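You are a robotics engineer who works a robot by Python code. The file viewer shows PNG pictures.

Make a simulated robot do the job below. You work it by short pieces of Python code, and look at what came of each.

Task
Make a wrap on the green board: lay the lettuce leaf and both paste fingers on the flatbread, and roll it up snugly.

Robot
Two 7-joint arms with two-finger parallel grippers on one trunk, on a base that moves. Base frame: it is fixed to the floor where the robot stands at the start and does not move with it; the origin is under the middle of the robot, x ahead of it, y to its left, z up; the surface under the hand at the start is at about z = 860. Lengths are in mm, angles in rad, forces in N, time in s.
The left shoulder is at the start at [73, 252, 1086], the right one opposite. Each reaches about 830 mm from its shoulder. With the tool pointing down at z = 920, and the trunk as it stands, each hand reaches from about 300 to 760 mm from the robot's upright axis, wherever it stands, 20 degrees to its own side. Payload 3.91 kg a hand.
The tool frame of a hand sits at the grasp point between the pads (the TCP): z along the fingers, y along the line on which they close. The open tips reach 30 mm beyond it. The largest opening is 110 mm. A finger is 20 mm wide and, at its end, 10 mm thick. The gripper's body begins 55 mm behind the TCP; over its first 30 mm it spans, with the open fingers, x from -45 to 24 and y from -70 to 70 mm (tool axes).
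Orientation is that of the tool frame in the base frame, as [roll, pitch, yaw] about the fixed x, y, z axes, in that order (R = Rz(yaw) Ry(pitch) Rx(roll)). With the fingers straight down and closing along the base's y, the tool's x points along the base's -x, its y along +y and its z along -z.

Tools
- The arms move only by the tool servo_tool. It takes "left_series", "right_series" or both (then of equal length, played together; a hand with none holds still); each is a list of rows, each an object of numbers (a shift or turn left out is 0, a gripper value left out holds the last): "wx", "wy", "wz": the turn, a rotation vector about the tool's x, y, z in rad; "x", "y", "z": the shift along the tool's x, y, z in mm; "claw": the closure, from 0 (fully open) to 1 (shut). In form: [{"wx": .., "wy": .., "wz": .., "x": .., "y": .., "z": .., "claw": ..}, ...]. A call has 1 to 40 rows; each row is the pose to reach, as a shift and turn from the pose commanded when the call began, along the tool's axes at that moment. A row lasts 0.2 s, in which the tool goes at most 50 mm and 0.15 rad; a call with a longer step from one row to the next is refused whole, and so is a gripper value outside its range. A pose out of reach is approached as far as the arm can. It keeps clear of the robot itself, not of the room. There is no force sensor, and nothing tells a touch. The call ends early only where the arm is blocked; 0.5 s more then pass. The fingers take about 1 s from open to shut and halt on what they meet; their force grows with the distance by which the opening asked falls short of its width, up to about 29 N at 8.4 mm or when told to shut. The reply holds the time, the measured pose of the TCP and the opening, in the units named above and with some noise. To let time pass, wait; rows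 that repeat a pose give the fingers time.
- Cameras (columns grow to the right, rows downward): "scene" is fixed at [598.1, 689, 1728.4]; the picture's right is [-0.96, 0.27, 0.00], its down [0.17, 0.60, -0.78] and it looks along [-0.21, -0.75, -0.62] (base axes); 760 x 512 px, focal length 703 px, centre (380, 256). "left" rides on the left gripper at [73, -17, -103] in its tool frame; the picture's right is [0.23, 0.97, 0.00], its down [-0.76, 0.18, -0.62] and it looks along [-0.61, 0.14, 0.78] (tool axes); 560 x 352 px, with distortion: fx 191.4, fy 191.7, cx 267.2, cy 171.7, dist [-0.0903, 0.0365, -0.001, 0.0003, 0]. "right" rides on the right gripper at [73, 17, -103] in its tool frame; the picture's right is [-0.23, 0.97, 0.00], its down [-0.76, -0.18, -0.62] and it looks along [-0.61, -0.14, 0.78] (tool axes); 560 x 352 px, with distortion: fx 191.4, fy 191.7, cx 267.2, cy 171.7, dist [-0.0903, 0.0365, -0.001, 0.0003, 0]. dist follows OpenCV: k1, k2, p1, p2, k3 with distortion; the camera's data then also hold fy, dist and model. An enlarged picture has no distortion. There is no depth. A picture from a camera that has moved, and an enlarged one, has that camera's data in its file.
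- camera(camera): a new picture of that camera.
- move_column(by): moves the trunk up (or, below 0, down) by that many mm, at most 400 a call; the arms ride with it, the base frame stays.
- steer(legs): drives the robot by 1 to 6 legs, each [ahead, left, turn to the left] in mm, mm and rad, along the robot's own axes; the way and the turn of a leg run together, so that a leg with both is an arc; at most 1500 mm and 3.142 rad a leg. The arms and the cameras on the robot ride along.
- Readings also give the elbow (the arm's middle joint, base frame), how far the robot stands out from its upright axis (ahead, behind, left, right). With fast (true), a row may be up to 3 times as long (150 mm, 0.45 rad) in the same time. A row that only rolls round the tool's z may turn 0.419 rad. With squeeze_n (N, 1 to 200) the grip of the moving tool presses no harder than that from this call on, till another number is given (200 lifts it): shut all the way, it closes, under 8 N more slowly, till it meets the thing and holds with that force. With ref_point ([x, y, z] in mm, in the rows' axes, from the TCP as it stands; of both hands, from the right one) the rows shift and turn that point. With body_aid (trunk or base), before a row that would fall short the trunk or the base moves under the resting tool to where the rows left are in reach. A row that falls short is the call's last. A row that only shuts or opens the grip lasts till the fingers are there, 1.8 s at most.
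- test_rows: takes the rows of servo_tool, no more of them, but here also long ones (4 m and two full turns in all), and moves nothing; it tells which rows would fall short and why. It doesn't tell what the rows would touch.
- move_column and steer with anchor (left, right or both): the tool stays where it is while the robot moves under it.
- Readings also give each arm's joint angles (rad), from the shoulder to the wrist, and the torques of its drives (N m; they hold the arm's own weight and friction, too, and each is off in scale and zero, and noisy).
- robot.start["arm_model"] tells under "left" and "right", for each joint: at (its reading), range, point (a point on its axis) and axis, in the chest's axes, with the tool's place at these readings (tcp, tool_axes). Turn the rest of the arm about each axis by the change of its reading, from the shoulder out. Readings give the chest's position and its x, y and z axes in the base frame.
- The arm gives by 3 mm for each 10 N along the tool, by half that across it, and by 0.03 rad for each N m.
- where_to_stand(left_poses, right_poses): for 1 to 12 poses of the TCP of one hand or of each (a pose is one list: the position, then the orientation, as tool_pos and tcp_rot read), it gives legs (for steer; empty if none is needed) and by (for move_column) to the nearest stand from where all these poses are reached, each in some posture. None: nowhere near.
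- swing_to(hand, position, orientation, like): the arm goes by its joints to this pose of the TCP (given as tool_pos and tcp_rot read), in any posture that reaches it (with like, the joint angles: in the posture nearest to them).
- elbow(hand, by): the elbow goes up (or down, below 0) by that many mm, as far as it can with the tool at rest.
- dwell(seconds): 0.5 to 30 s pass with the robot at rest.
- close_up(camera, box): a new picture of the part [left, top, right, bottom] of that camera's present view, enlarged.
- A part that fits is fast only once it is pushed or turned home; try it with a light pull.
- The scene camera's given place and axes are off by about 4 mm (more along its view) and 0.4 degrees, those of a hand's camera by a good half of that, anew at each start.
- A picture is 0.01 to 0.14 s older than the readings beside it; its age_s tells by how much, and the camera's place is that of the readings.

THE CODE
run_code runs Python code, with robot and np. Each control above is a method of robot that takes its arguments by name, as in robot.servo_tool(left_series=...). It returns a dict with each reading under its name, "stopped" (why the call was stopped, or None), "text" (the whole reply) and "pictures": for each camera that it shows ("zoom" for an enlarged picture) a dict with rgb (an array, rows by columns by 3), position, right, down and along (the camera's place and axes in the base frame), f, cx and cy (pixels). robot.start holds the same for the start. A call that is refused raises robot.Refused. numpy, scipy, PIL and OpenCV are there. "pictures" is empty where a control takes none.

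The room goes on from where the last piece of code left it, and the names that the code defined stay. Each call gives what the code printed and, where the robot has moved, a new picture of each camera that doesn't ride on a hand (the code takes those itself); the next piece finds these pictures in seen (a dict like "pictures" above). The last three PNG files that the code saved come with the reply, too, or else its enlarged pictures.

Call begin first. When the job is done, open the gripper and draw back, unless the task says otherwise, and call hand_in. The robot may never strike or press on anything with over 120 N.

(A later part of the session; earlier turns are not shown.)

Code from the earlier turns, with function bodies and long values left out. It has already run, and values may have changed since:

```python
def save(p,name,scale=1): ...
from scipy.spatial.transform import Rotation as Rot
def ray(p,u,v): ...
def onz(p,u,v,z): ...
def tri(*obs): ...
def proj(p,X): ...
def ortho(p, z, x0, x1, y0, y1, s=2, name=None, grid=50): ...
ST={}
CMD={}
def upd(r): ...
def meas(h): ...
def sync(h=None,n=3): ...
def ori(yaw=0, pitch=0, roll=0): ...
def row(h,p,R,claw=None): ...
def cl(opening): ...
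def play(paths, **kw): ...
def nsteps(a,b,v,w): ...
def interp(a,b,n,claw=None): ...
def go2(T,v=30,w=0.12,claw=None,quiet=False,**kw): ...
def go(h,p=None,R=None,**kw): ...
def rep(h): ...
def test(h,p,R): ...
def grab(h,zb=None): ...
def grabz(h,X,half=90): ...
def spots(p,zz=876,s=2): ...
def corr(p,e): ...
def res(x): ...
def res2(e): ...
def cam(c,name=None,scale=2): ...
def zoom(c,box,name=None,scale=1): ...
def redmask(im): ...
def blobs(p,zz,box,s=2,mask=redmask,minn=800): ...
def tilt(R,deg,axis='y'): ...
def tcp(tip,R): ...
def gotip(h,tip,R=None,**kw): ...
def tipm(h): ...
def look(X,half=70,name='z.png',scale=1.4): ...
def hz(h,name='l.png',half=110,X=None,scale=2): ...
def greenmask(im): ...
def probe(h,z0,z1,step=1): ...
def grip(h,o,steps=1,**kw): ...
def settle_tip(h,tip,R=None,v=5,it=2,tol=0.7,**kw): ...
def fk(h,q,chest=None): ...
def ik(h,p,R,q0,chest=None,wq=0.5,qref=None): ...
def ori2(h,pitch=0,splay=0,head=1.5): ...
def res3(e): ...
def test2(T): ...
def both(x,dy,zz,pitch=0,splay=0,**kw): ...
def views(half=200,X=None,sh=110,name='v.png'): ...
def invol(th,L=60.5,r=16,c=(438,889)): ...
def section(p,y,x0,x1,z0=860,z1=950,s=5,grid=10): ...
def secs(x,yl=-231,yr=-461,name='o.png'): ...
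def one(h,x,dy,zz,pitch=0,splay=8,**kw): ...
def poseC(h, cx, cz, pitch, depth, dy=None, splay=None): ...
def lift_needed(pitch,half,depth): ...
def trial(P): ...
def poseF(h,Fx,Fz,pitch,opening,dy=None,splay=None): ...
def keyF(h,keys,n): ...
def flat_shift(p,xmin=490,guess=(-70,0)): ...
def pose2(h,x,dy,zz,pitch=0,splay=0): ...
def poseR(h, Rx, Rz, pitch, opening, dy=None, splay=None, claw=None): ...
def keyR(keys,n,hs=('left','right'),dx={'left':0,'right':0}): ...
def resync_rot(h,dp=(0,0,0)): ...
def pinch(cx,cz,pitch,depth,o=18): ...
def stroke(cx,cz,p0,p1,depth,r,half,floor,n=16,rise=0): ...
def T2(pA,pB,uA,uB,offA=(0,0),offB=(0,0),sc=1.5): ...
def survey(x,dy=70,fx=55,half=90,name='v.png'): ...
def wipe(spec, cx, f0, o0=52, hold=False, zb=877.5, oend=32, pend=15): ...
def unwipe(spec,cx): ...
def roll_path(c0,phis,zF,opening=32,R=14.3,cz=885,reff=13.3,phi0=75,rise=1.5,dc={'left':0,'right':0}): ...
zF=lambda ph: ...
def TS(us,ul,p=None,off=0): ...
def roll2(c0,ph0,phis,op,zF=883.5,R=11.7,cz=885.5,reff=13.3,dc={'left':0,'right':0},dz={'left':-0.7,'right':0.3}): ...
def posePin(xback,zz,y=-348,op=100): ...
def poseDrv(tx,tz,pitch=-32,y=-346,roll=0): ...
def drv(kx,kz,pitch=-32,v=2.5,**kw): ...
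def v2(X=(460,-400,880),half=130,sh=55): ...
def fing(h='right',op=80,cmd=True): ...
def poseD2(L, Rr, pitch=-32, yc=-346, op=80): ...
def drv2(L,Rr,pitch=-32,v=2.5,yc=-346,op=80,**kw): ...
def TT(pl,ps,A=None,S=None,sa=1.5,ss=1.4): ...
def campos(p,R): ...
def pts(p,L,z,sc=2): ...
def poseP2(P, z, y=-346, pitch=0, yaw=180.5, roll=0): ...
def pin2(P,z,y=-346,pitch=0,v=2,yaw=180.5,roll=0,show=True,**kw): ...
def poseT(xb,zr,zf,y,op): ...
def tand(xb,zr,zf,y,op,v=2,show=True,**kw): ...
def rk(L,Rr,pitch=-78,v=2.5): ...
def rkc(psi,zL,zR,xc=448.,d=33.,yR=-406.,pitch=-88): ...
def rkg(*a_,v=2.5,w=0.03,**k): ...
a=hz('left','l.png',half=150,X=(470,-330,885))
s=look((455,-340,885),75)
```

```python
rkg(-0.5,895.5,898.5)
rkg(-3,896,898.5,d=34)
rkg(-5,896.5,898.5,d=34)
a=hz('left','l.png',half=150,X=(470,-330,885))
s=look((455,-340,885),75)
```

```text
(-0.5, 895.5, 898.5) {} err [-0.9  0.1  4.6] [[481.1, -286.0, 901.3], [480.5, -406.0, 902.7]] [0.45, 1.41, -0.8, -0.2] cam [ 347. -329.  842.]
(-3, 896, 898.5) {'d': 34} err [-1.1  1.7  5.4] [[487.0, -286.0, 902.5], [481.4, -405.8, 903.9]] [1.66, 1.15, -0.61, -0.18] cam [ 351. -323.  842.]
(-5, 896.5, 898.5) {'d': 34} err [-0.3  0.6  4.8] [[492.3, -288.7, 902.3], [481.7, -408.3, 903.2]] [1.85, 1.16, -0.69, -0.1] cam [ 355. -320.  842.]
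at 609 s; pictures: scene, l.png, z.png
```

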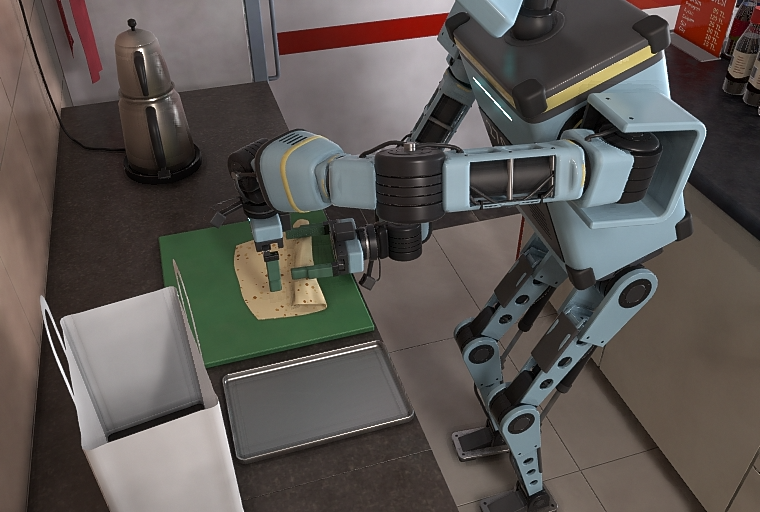

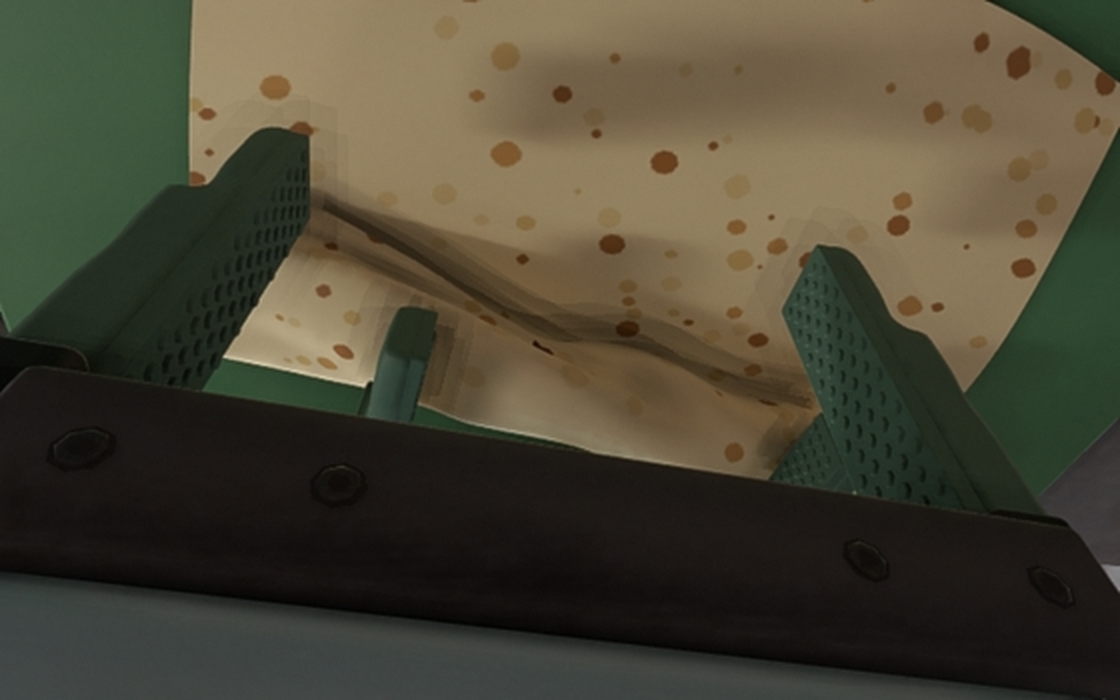

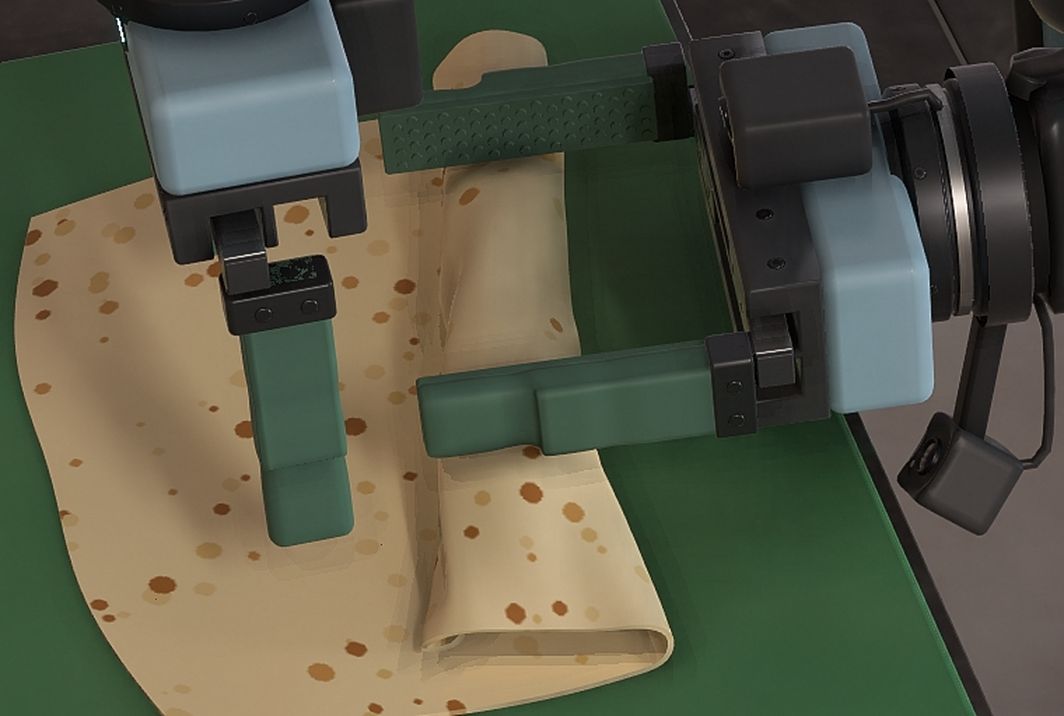

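```python
def poseL(L,Rr,yc=-348,op=60,pitch=0):
    w=op+10
    d=np.array([L[0]-Rr[0],0,L[1]-Rr[1]],float); d[1]=np.sqrt(w*w-d[0]**2-d[2]**2); d/=w
    R_=ori(180,pitch,0); y0=np.array([0,1.,0])
    ax=np.cross(y0,d); s_=np.linalg.norm(ax); Q=Rot.from_rotvec(ax/s_*np.arcsin(s_)).as_matrix() if s_>1e-9 else np.eye(3)
    R=Q@R_
    return tcp(((L[0]+Rr[0])/2,yc,(L[1]+Rr[1])/2),R),R
def ld(L,Rr,yc=-348,op=60,pitch=0,v=2.5,w=0.04,show=True,**kw):
    go('left',*poseL(L,Rr,yc,op,pitch),v=v,w=w,quiet=True,**kw)
    if show: print('ld',L,Rr,'err',(meas('left')[0]-CMD['left'][0]).round(1),ST['left_joint torques'])
print('back',[onz(s,u/1.4,v/1.4,887).round(0).tolist() for u,v in [(673,640),(635,540),(597,450),(578,350),(568,260),(564,160),(546,55)]])
print('front',[onz(s,u/1.4,v/1.4,887).round(0).tolist() for u,v in [(421,645),(437,530),(440,465),(441,350),(441,260),(443,180),(433,85)]])
print(test2({'left':poseL((453,902),(436.5,902))}),test2({'left':poseL((496,898),(496,898))}))
ld((500,930),(500,930),v=8,claw=cl(60),show=False)
ld((453,928),(436.5,928),v=6,w=0.05)
ld((453,910),(436.5,910),v=4)
a=hz('left','l.png',half=200,X=(470,-346,885))
s=look((455,-340,895),75)
```

```text
back [[445.0, -220.0, 887.0], [446.0, -260.0, 887.0], [447.0, -297.0, 887.0], [444.0, -339.0, 887.0], [438.0, -378.0, 887.0], [430.0, -422.0, 887.0], [425.0, -473.0, 887.0]]
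front [[505.0, -236.0, 887.0], [493.0, -278.0, 887.0], [488.0, -303.0, 887.0], [479.0, -349.0, 887.0], [471.0, -387.0, 887.0], [464.0, -423.0, 887.0], [459.0, -468.0, 887.0]]
every row is in reach every row is in reach
ld (453, 928) (436.5, 928) err [0.9 1.8 0.6] [18.86, 0.55, 8.33, -1.17, -0.1, -0.02, 0.18]
ld (453, 910) (436.5, 910) err [-0.8  1.9 -0.3] [19.03, 0.27, 8.52, -1.66, -0.17, -0.07, 0.16]
at 615 s; pictures: scene, l.png, z.png
```

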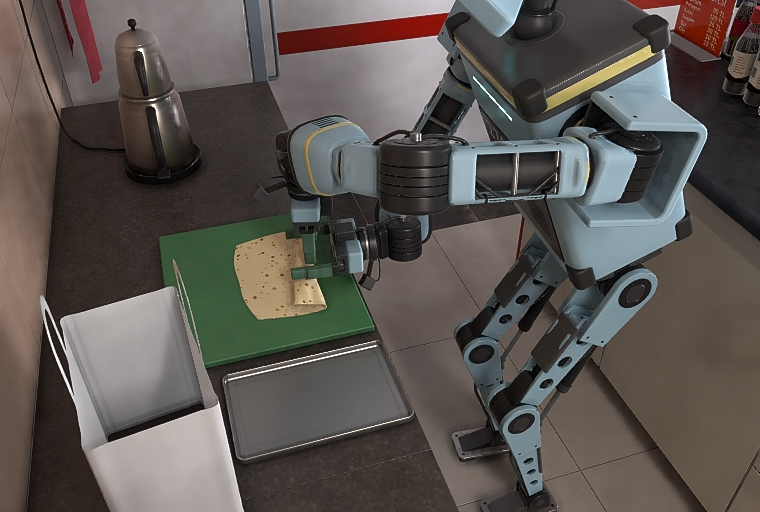

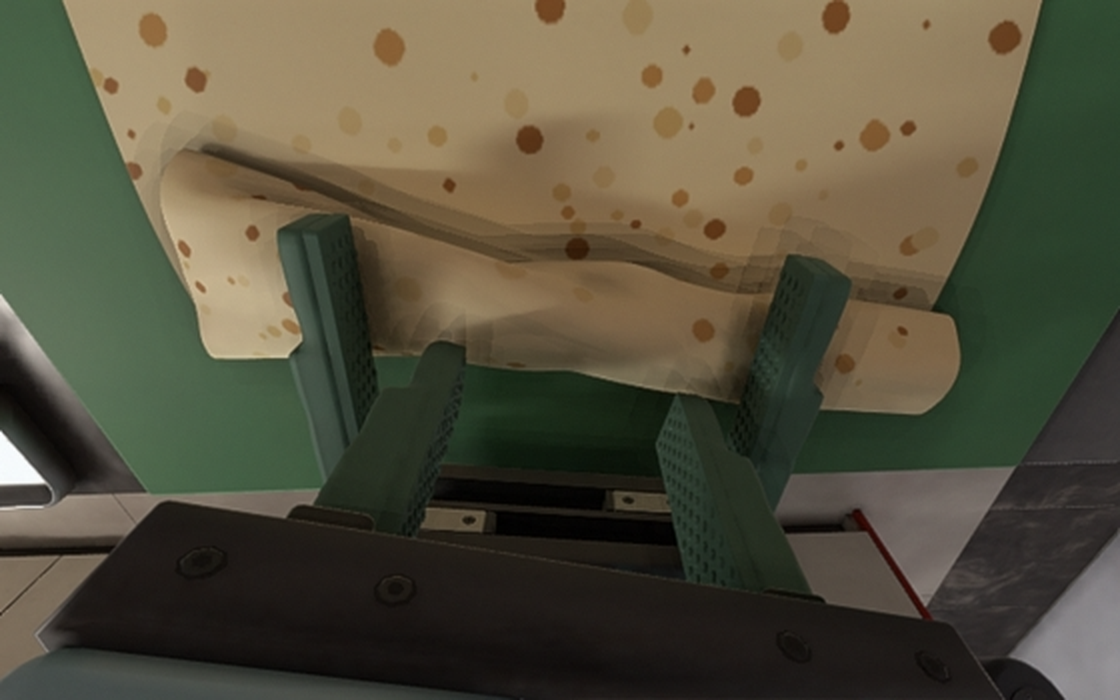

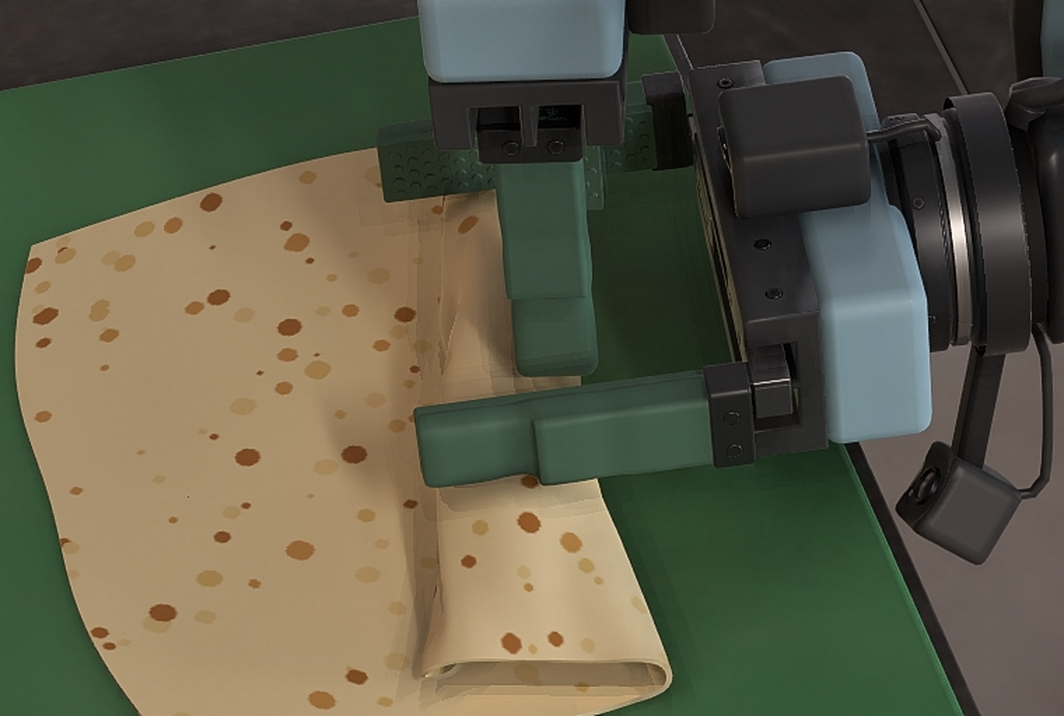

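```python
ld((453.5,905),(440,905.5),v=2)
ld((453.5,902),(440,902.5),v=1.5)
ld((453.5,900.3),(440,900.8),v=1.5)
ld((453.5,899),(440,899.5),v=1.5)
rkg(-5,907,908,d=34)
print('left',(meas('left')[0]-CMD['left'][0]).round(1),ST['left_joint torques'])
a=hz('left','l.png',half=200,X=(470,-346,885))
s=look((455,-340,895),75)
```

```text
ld (453.5, 905) (440, 905.5) err [0.9 0.2 1.6] [19.26, -0.23, 8.33, -1.47, -0.12, -0.05, 0.08]
ld (453.5, 902) (440, 902.5) err [0.7 1.5 2.8] [16.5, -0.36, 7.68, -1.92, -0.06, -0.31, 0.03]
ld (453.5, 900.3) (440, 900.8) err [0.9 0.2 3.3] [15.78, 0.24, 5.6, -0.51, -0.06, -0.2, 0.13]
ld (453.5, 899) (440, 899.5) err [0.8 0.2 4.5] [14.17, -0.91, 5.42, -0.8, -0.07, 0.19, 0.12]
(-5, 907, 908) {'d': 34} err [-0.7  0.2 -1.1] [[491.7, -289.2, 905.9], [481.2, -408.8, 907.0]] [8.25, -0.55, 0.24, 0.01] cam [ 353. -321.  848.]
left [0.6 1.4 4.4] [15.24, -0.05, 5.7, -1.52, -0.16, 0.06, 0.01]
at 619 s; pictures: scene, l.png, z.png
```

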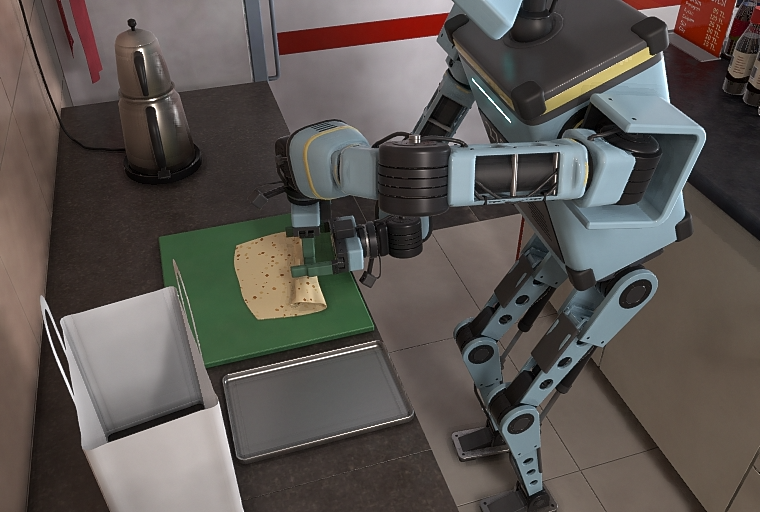

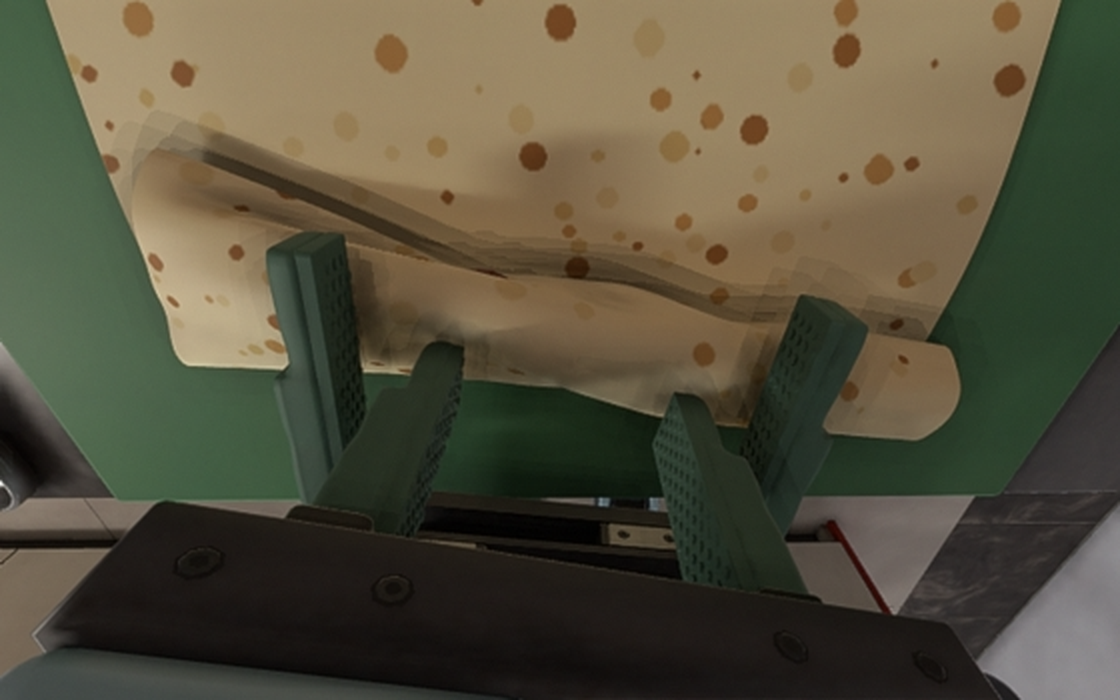

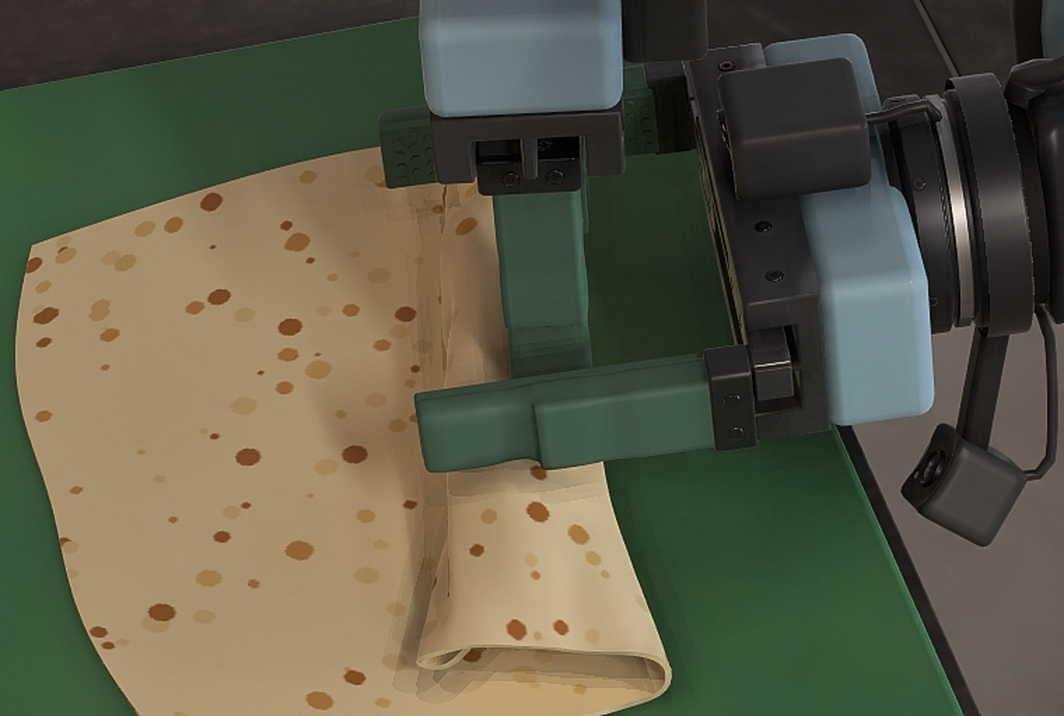

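```python
ld((453.5,900.3),(440,900.8),v=1.5)
rkg(-5,911,911,d=34)
drv2((400,913),(392,913),pitch=-88,v=10,op=110,yc=-348)
ld((458,900.3),(448,901),v=2)
ld((463,900.3),(456,901),v=2)
ld((468,900),(464,900.5),v=2)
a=hz('left','l.png',half=200,X=(475,-346,885))
s=look((465,-340,895),75)
```

```text
ld (453.5, 900.3) (440, 900.8) err [0.3 1.1 2.9] [16.51, -0.37, 7.26, -1.07, -0.2, -0.03, 0.19]
(-5, 911, 911) {'d': 34} err [-2.  -0.7 -2. ] [[490.6, -290.3, 909.1], [479.7, -409.8, 909.3]] [8.01, -0.59, 0.11, -0.01] cam [ 353. -321.  850.]
(400, 913) (392, 913) err [ 0.5 -0.4 -2. ] meas [[400.8, -288.7, 910.9], [392.2, -408.4, 911.3]]
ld (458, 900.3) (448, 901) err [ 0.8 -0.1  3.5] [15.93, -0.1, 6.56, -1.88, -0.14, -0.47, 0.05]
ld (463, 900.3) (456, 901) err [0.8 1.5 1.3] [16.07, -0.33, 6.26, -1.25, -0.09, -0.56, 0.09]
ld (468, 900) (464, 900.5) err [1.5 0.9 1.6] [17.61, 0.08, 6.26, -1.54, -0.26, -0.48, 0.08]
at 627 s; pictures: scene, l.png, z.png
```

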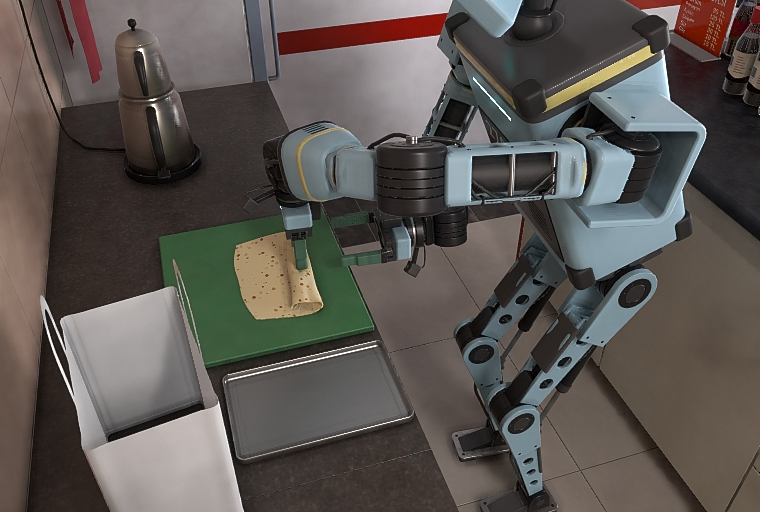

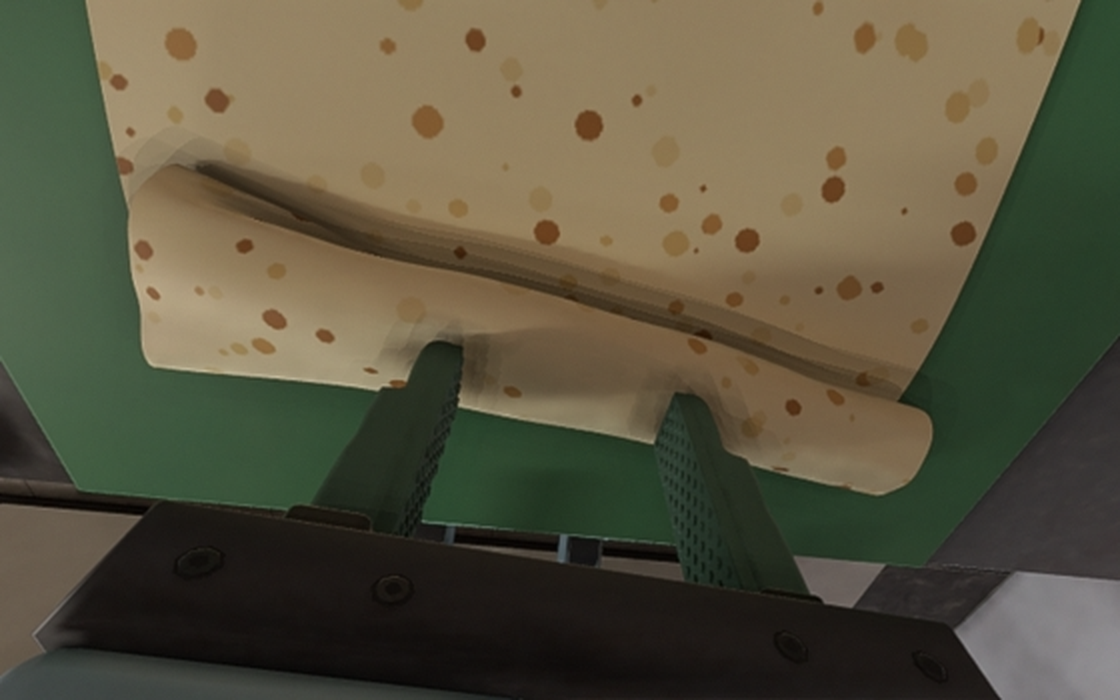

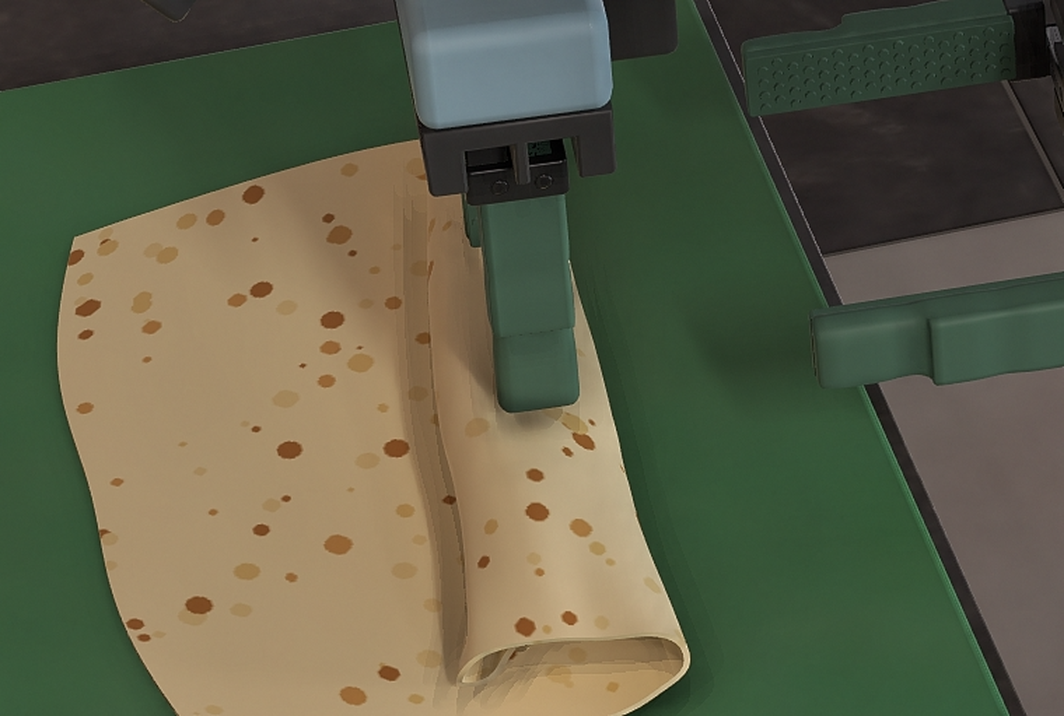

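```python
def astroke(L0,R0,L1,R1,z,dz=0.0,n=6,pre=2.8,yc=-348,op=60,zmin=896,zmax=910):
    # dz: right finger above left
    for k in range(1,n+1):
        xl=L0+(L1-L0)*k/n; xr=R0+(R1-R0)*k/n
        ld((xl,z-dz/2),(xr,z+dz/2),yc=yc,op=op,v=2.5,show=False)
        zm=tipm('left')[2]; print((round(xl),round(xr)),'z cmd %.1f meas %.1f'%(z,zm),ST['left_joint torques'][0],ST['left_joint torques'][2],ST['left_joint torques'][4:6])
        z=float(np.clip(0.4*z+0.6*(zm-pre),zmin,zmax))
    return z
z=astroke(468,464,495,496,899.2,0.3,n=5)
a=hz('left','l.png',half=200,X=(490,-346,885))
s=look((480,-335,890),75)
```

```text
(473, 470) z cmd 899.2 meas 900.4 18.41 6.42 [-0.12, -0.54]
(479, 477) z cmd 898.2 meas 900.5 17.72 6.72 [-0.16, -0.53]
(484, 483) z cmd 897.9 meas 898.8 16.97 6.14 [-0.27, -0.44]
(490, 490) z cmd 896.8 meas 898.4 16.71 6.34 [-0.32, -0.11]
(495, 496) z cmd 896.1 meas 899.0 16.58 5.59 [-0.29, -0.15]
at 631 s; pictures: scene, l.png, z.png
```

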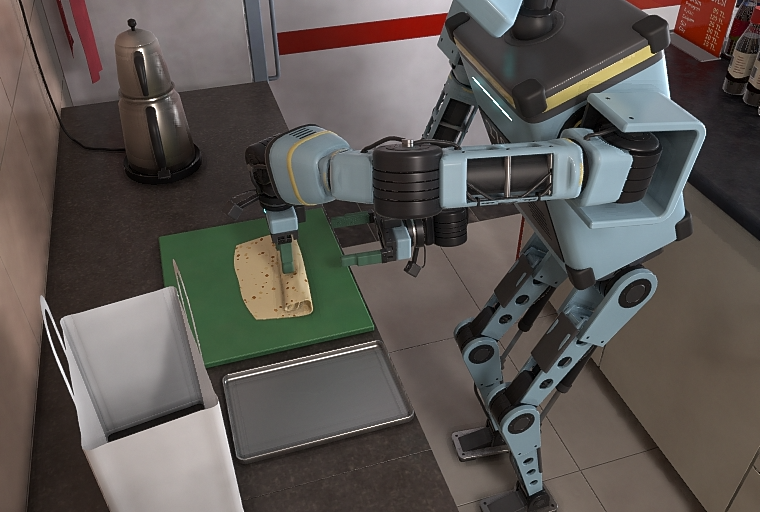

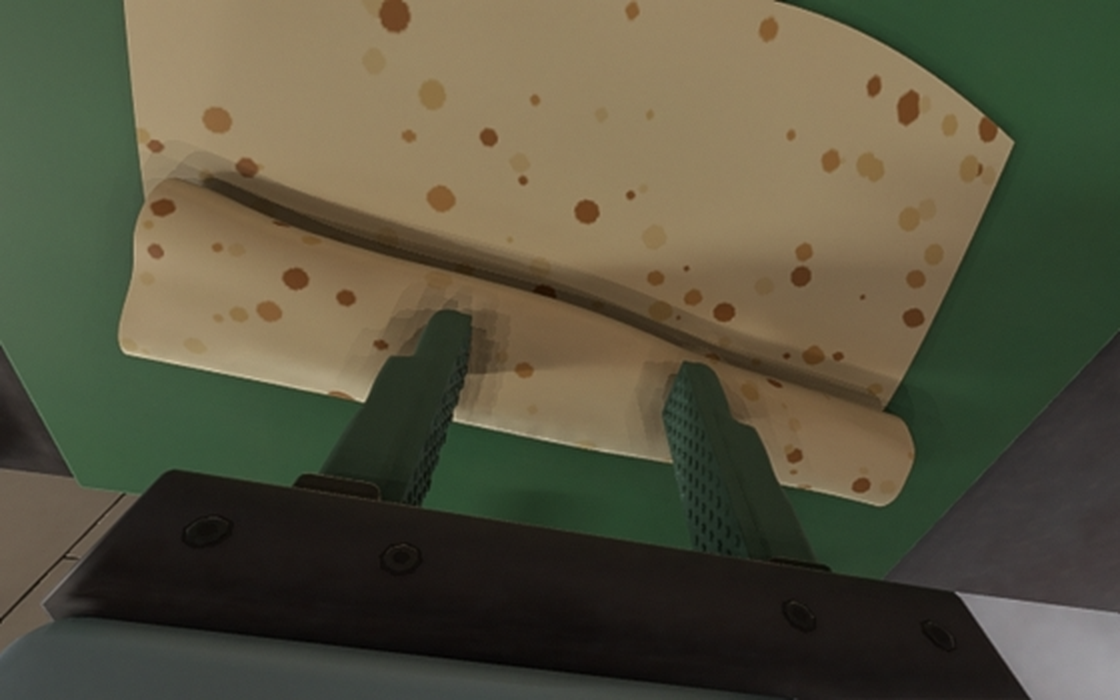

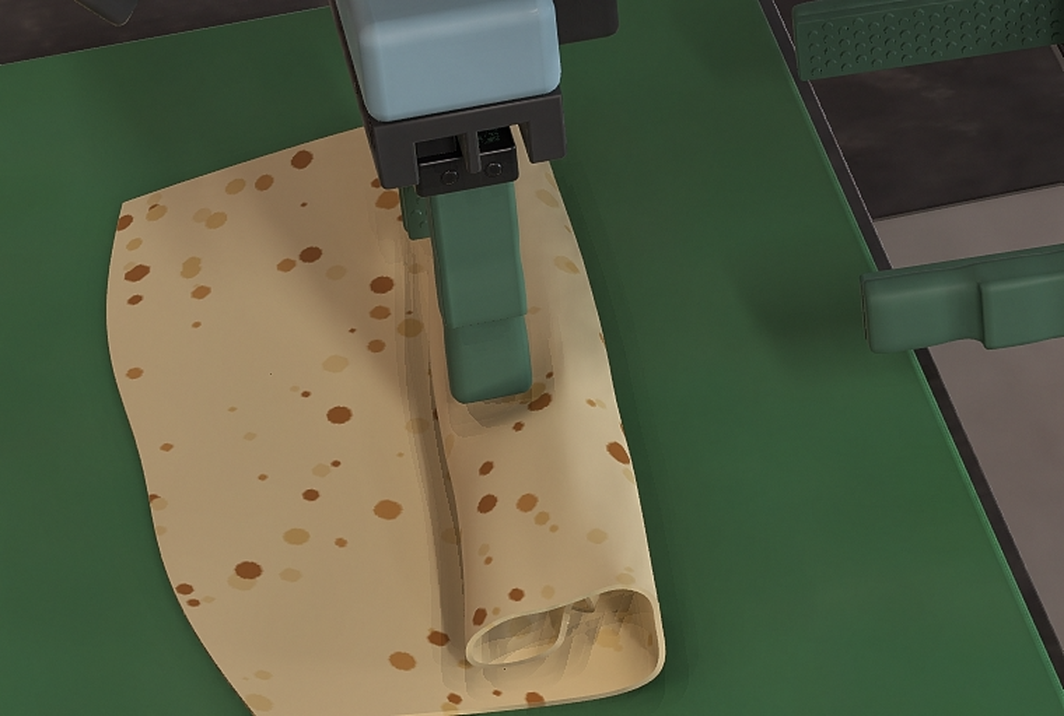

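```python
print('back',[onz(s,u/1.4,v/1.4,888).round(0).tolist() for u,v in [(663,650),(645,540),(628,450),(605,340),(580,250),(552,165)]])
print('front',pts(a,[(178,178),(280,223),(400,262),(545,296),(700,352),(880,410)],884))
ld((495,903),(496,903),v=1.5,show=False)
ld((495,920),(496,920),v=4,show=False)
robot.dwell(seconds=1)
a=hz('left','l.png',half=200,X=(490,-346,885))
s=look((480,-335,890),75)
```

```text
back [[471.0, -218.0, 888.0], [467.0, -259.0, 888.0], [464.0, -295.0, 888.0], [461.0, -341.0, 888.0], [460.0, -381.0, 888.0], [460.0, -420.0, 888.0]]
front [[518.0, -237.0], [512.0, -261.0], [508.0, -293.0], [507.0, -337.0], [500.0, -390.0], [492.0, -464.0]]
at 636 s; pictures: scene, l.png, z.png
```

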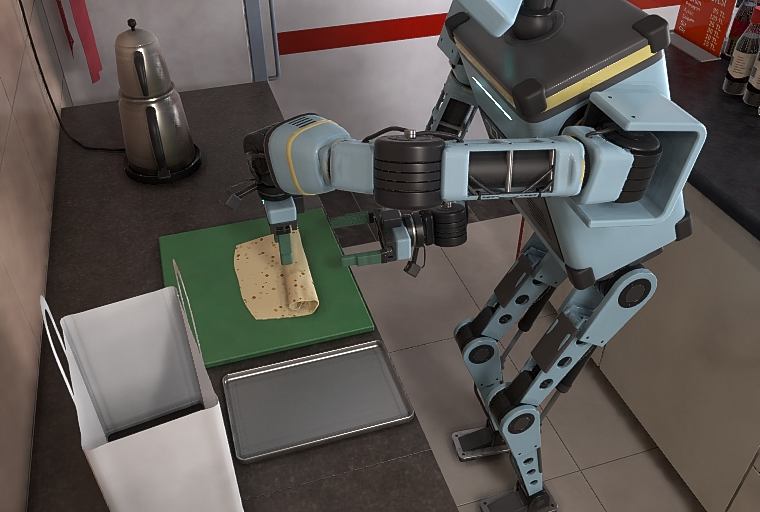

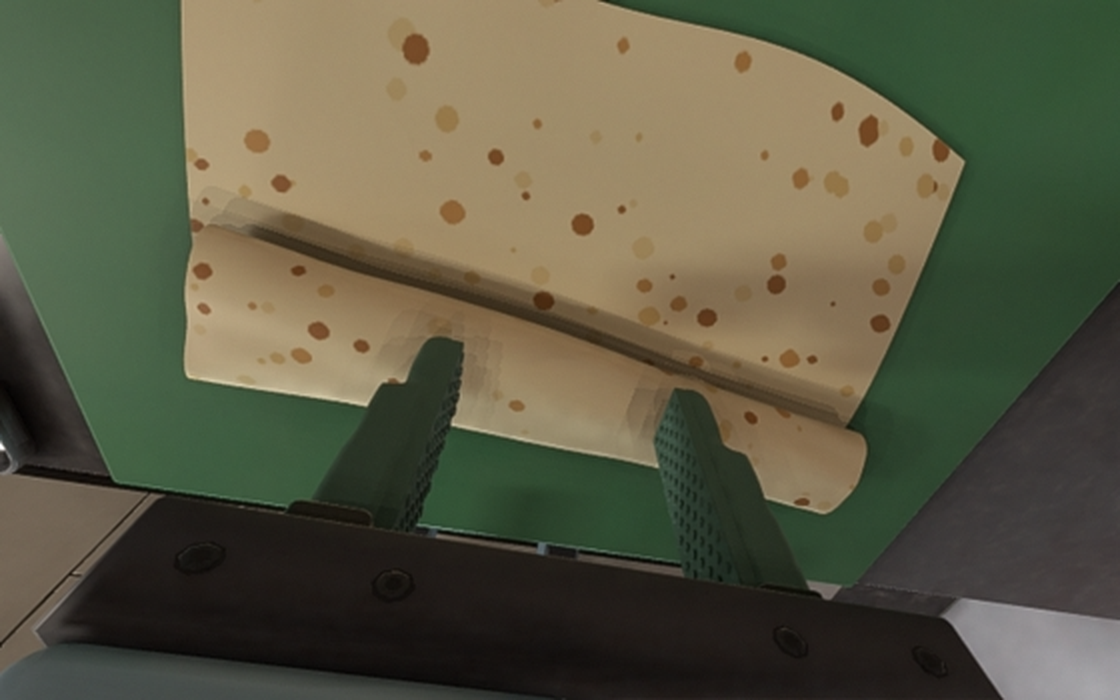

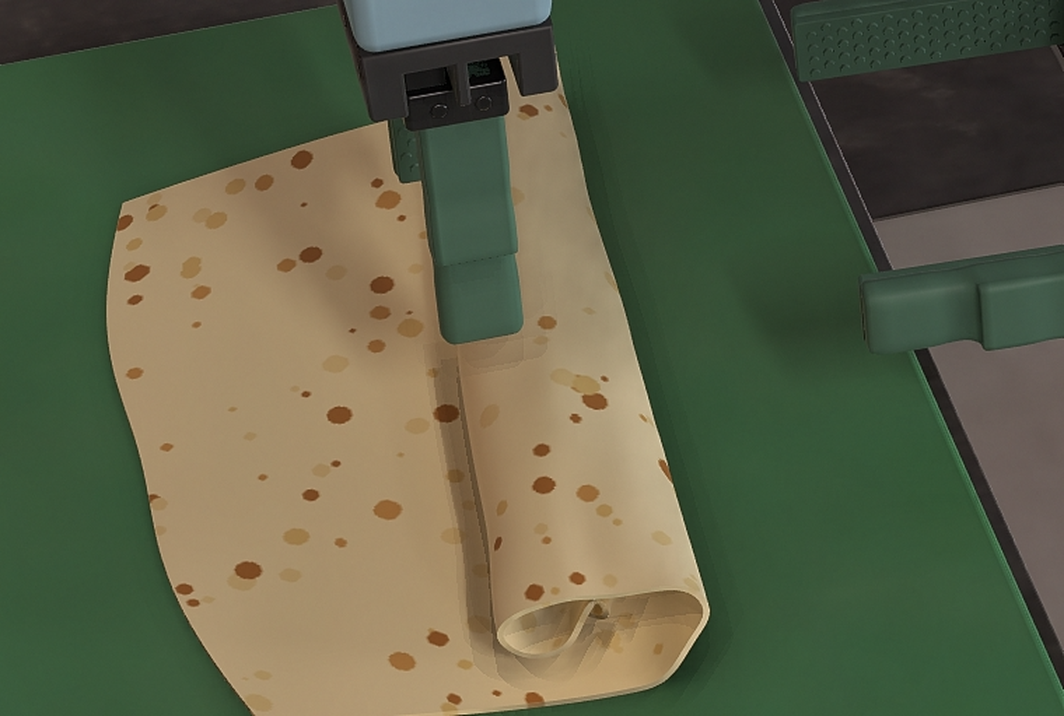

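```python
def circ_x(p,uv,sc,zc,r,side):
    pass
print('back',[onz(s,u/1.4,v/1.4,888).round(0).tolist() for u,v in [(710,610),(680,500),(648,400),(620,290),(592,200),(562,80)]])
print('front scene',[onz(s,u/1.4,v/1.4,888).round(0).tolist() for u,v in [(497,635),(488,550),(470,450),(459,360)]])
print('front',pts(a,[(215,225),(330,265),(500,312),(680,372),(845,428)],881))
for n,pl,ps in [('a',(319,330),(543,485)),('b',(361,346),(541,450)),('c',(301,355),(588,493)),('d',(516,405),(547,322)),('e',(298,271),(498,543)),('f',(203,271),(534,592)),('g',(204,308),(577,578)),('h',(801,501),(529,110))]: print(n,TT(pl,ps,sa=2))
b=hz('right','r.png',half=170,X=(460,-346,890))
```

```text
back [[457.0, -229.0, 888.0], [455.0, -272.0, 888.0], [455.0, -313.0, 888.0], [453.0, -361.0, 888.0], [452.0, -402.0, 888.0], [449.0, -459.0, 888.0]]
front scene [[509.0, -235.0, 888.0], [506.0, -267.0, 888.0], [503.0, -307.0, 888.0], [499.0, -344.0, 888.0]]
front [[507.0, -230.0], [502.0, -264.0], [499.0, -322.0], [491.0, -392.0], [483.0, -468.0]]
a (array([ 490.1, -268.5,  904.2]), [0.3, 0.3])
b (array([ 488.1, -281.3,  904.9]), [0.2, 0.2])
c (array([ 479.9, -262.3,  904.2]), [0.4, 0.4])
d (array([ 476.8, -332.7,  903.9]), [0.3, 0.3])
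e (array([ 503.8, -260.2,  895.4]), [0.2, 0.2])
f (array([ 499.2, -234.7,  899.8]), [0.3, 0.3])
g (array([ 488.4, -234. ,  902.1]), [0.3, 0.3])
h (array([ 457.4, -453.4,  892.2]), [7.7, 7.7])
at 636 s; pictures: r.png
```

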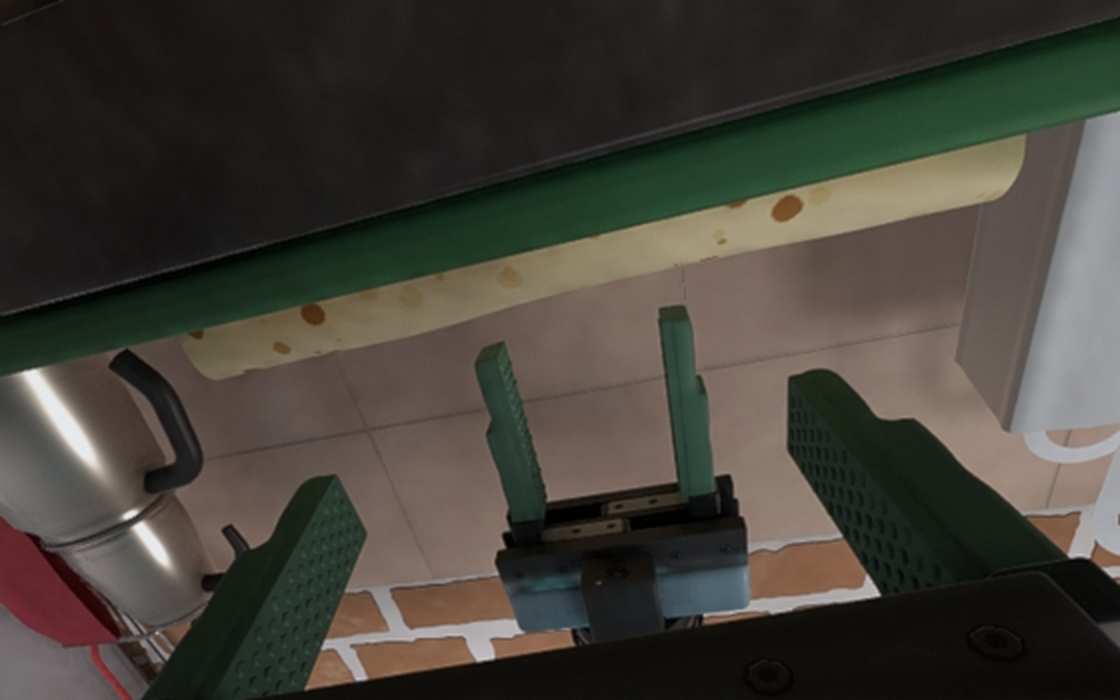

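```python
tand(520,925,925,-346,45,v=8,show=False)
tand(509,905,902,-300,40,v=8,show=False)
tand(508,884,877.5,-300,40,v=4,show=False)
tand(508,878.5,871.8,-300,40,v=1.5)
for k in range(1,5):
    tand(508-4*k,878.5,871.8,-300,40+4*k,v=2.5)
a=hz('left','l.png',half=200,X=(490,-310,885))
s=look((480,-315,890),70)
```

```text
tand (508, 878.5, 871.8, 40) err [1.  1.2 2.8] [18.13, -0.93, 4.68, -2.59, -0.33, 0.01]
tand (504, 878.5, 871.8, 44) err [2.1 1.9 2.2] [18.23, -0.21, 5.29, -1.67, 0.26, -0.44]
tand (500, 878.5, 871.8, 48) err [1.8 0.5 1.8] [17.76, -0.41, 5.21, -1.24, 0.3, -0.28]
tand (496, 878.5, 871.8, 52) err [ 1.8 -0.2  2.7] [18.84, -0.17, 4.96, -1.69, 0.05, -0.46]
tand (492, 878.5, 871.8, 56) err [1.3 2.2 2.3] [17.55, -0.66, 5.8, -1.64, 0.3, -0.56]
at 647 s; pictures: scene, l.png, z.png
```

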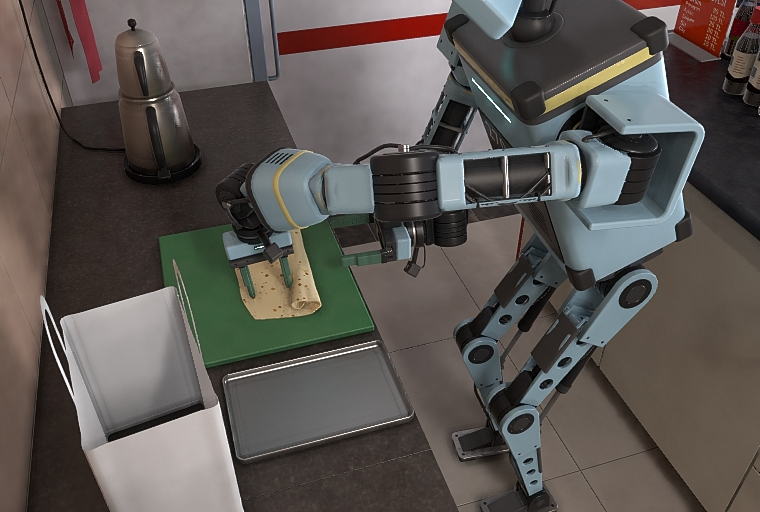

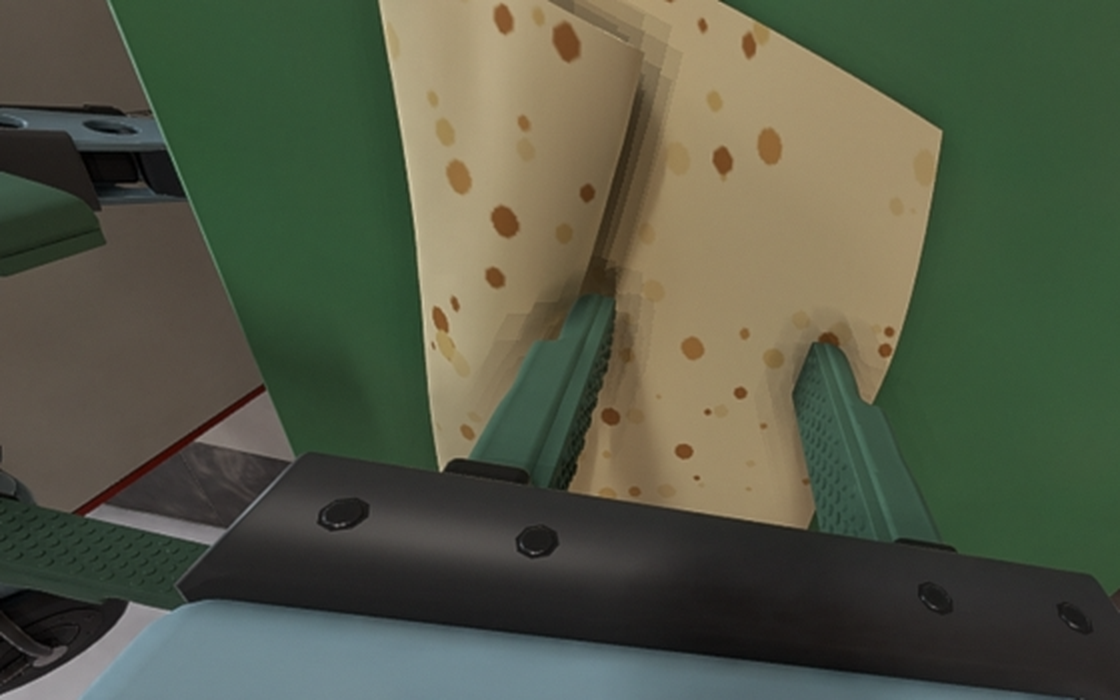

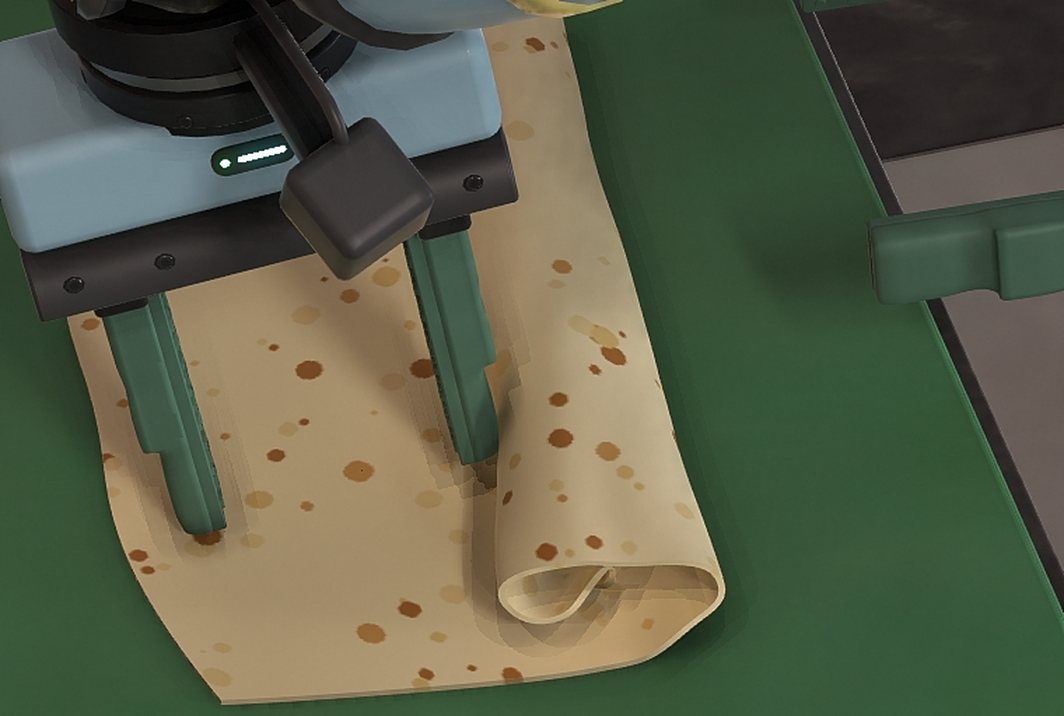

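```python
def wid(s,L): return [onz(s,u/1.4,v/1.4,888).round(0).tolist()[:2] for u,v in L]
print('back',wid(s,[(724,585),(685,460),(650,340),(615,220),(585,110)]),TT((504,221),(560,438),sa=2),TT((494,277),(558,400),sa=2))
for k in range(5,8):
    tand(508-4*k,878.5,871.6,-300,40+4*k,v=2.5)
a=hz('left','l.png',half=200,X=(490,-310,885))
s=look((480,-315,890),70)
```

```text
back [[453.0, -226.0], [453.0, -271.0], [452.0, -318.0], [451.0, -366.0], [449.0, -414.0]] (array([ 482.6, -267.7,  905.3]), [0.1, 0.1]) (array([ 480.5, -280.3,  906.2]), [0.0, 0.0])
tand (488, 878.5, 871.6, 60) err [1.  0.3 1.3] [18.65, -0.65, 5.38, -1.84, 0.01, -0.34]
tand (484, 878.5, 871.6, 64) err [1.1 1.6 3. ] [18.41, 0.16, 5.33, -1.14, 0.19, -0.48]
tand (480, 878.5, 871.6, 68) err [1.5 1.2 2.7] [17.7, -0.13, 5.47, -1.34, 0.38, -0.63]
at 649 s; pictures: scene, l.png, z.png
```

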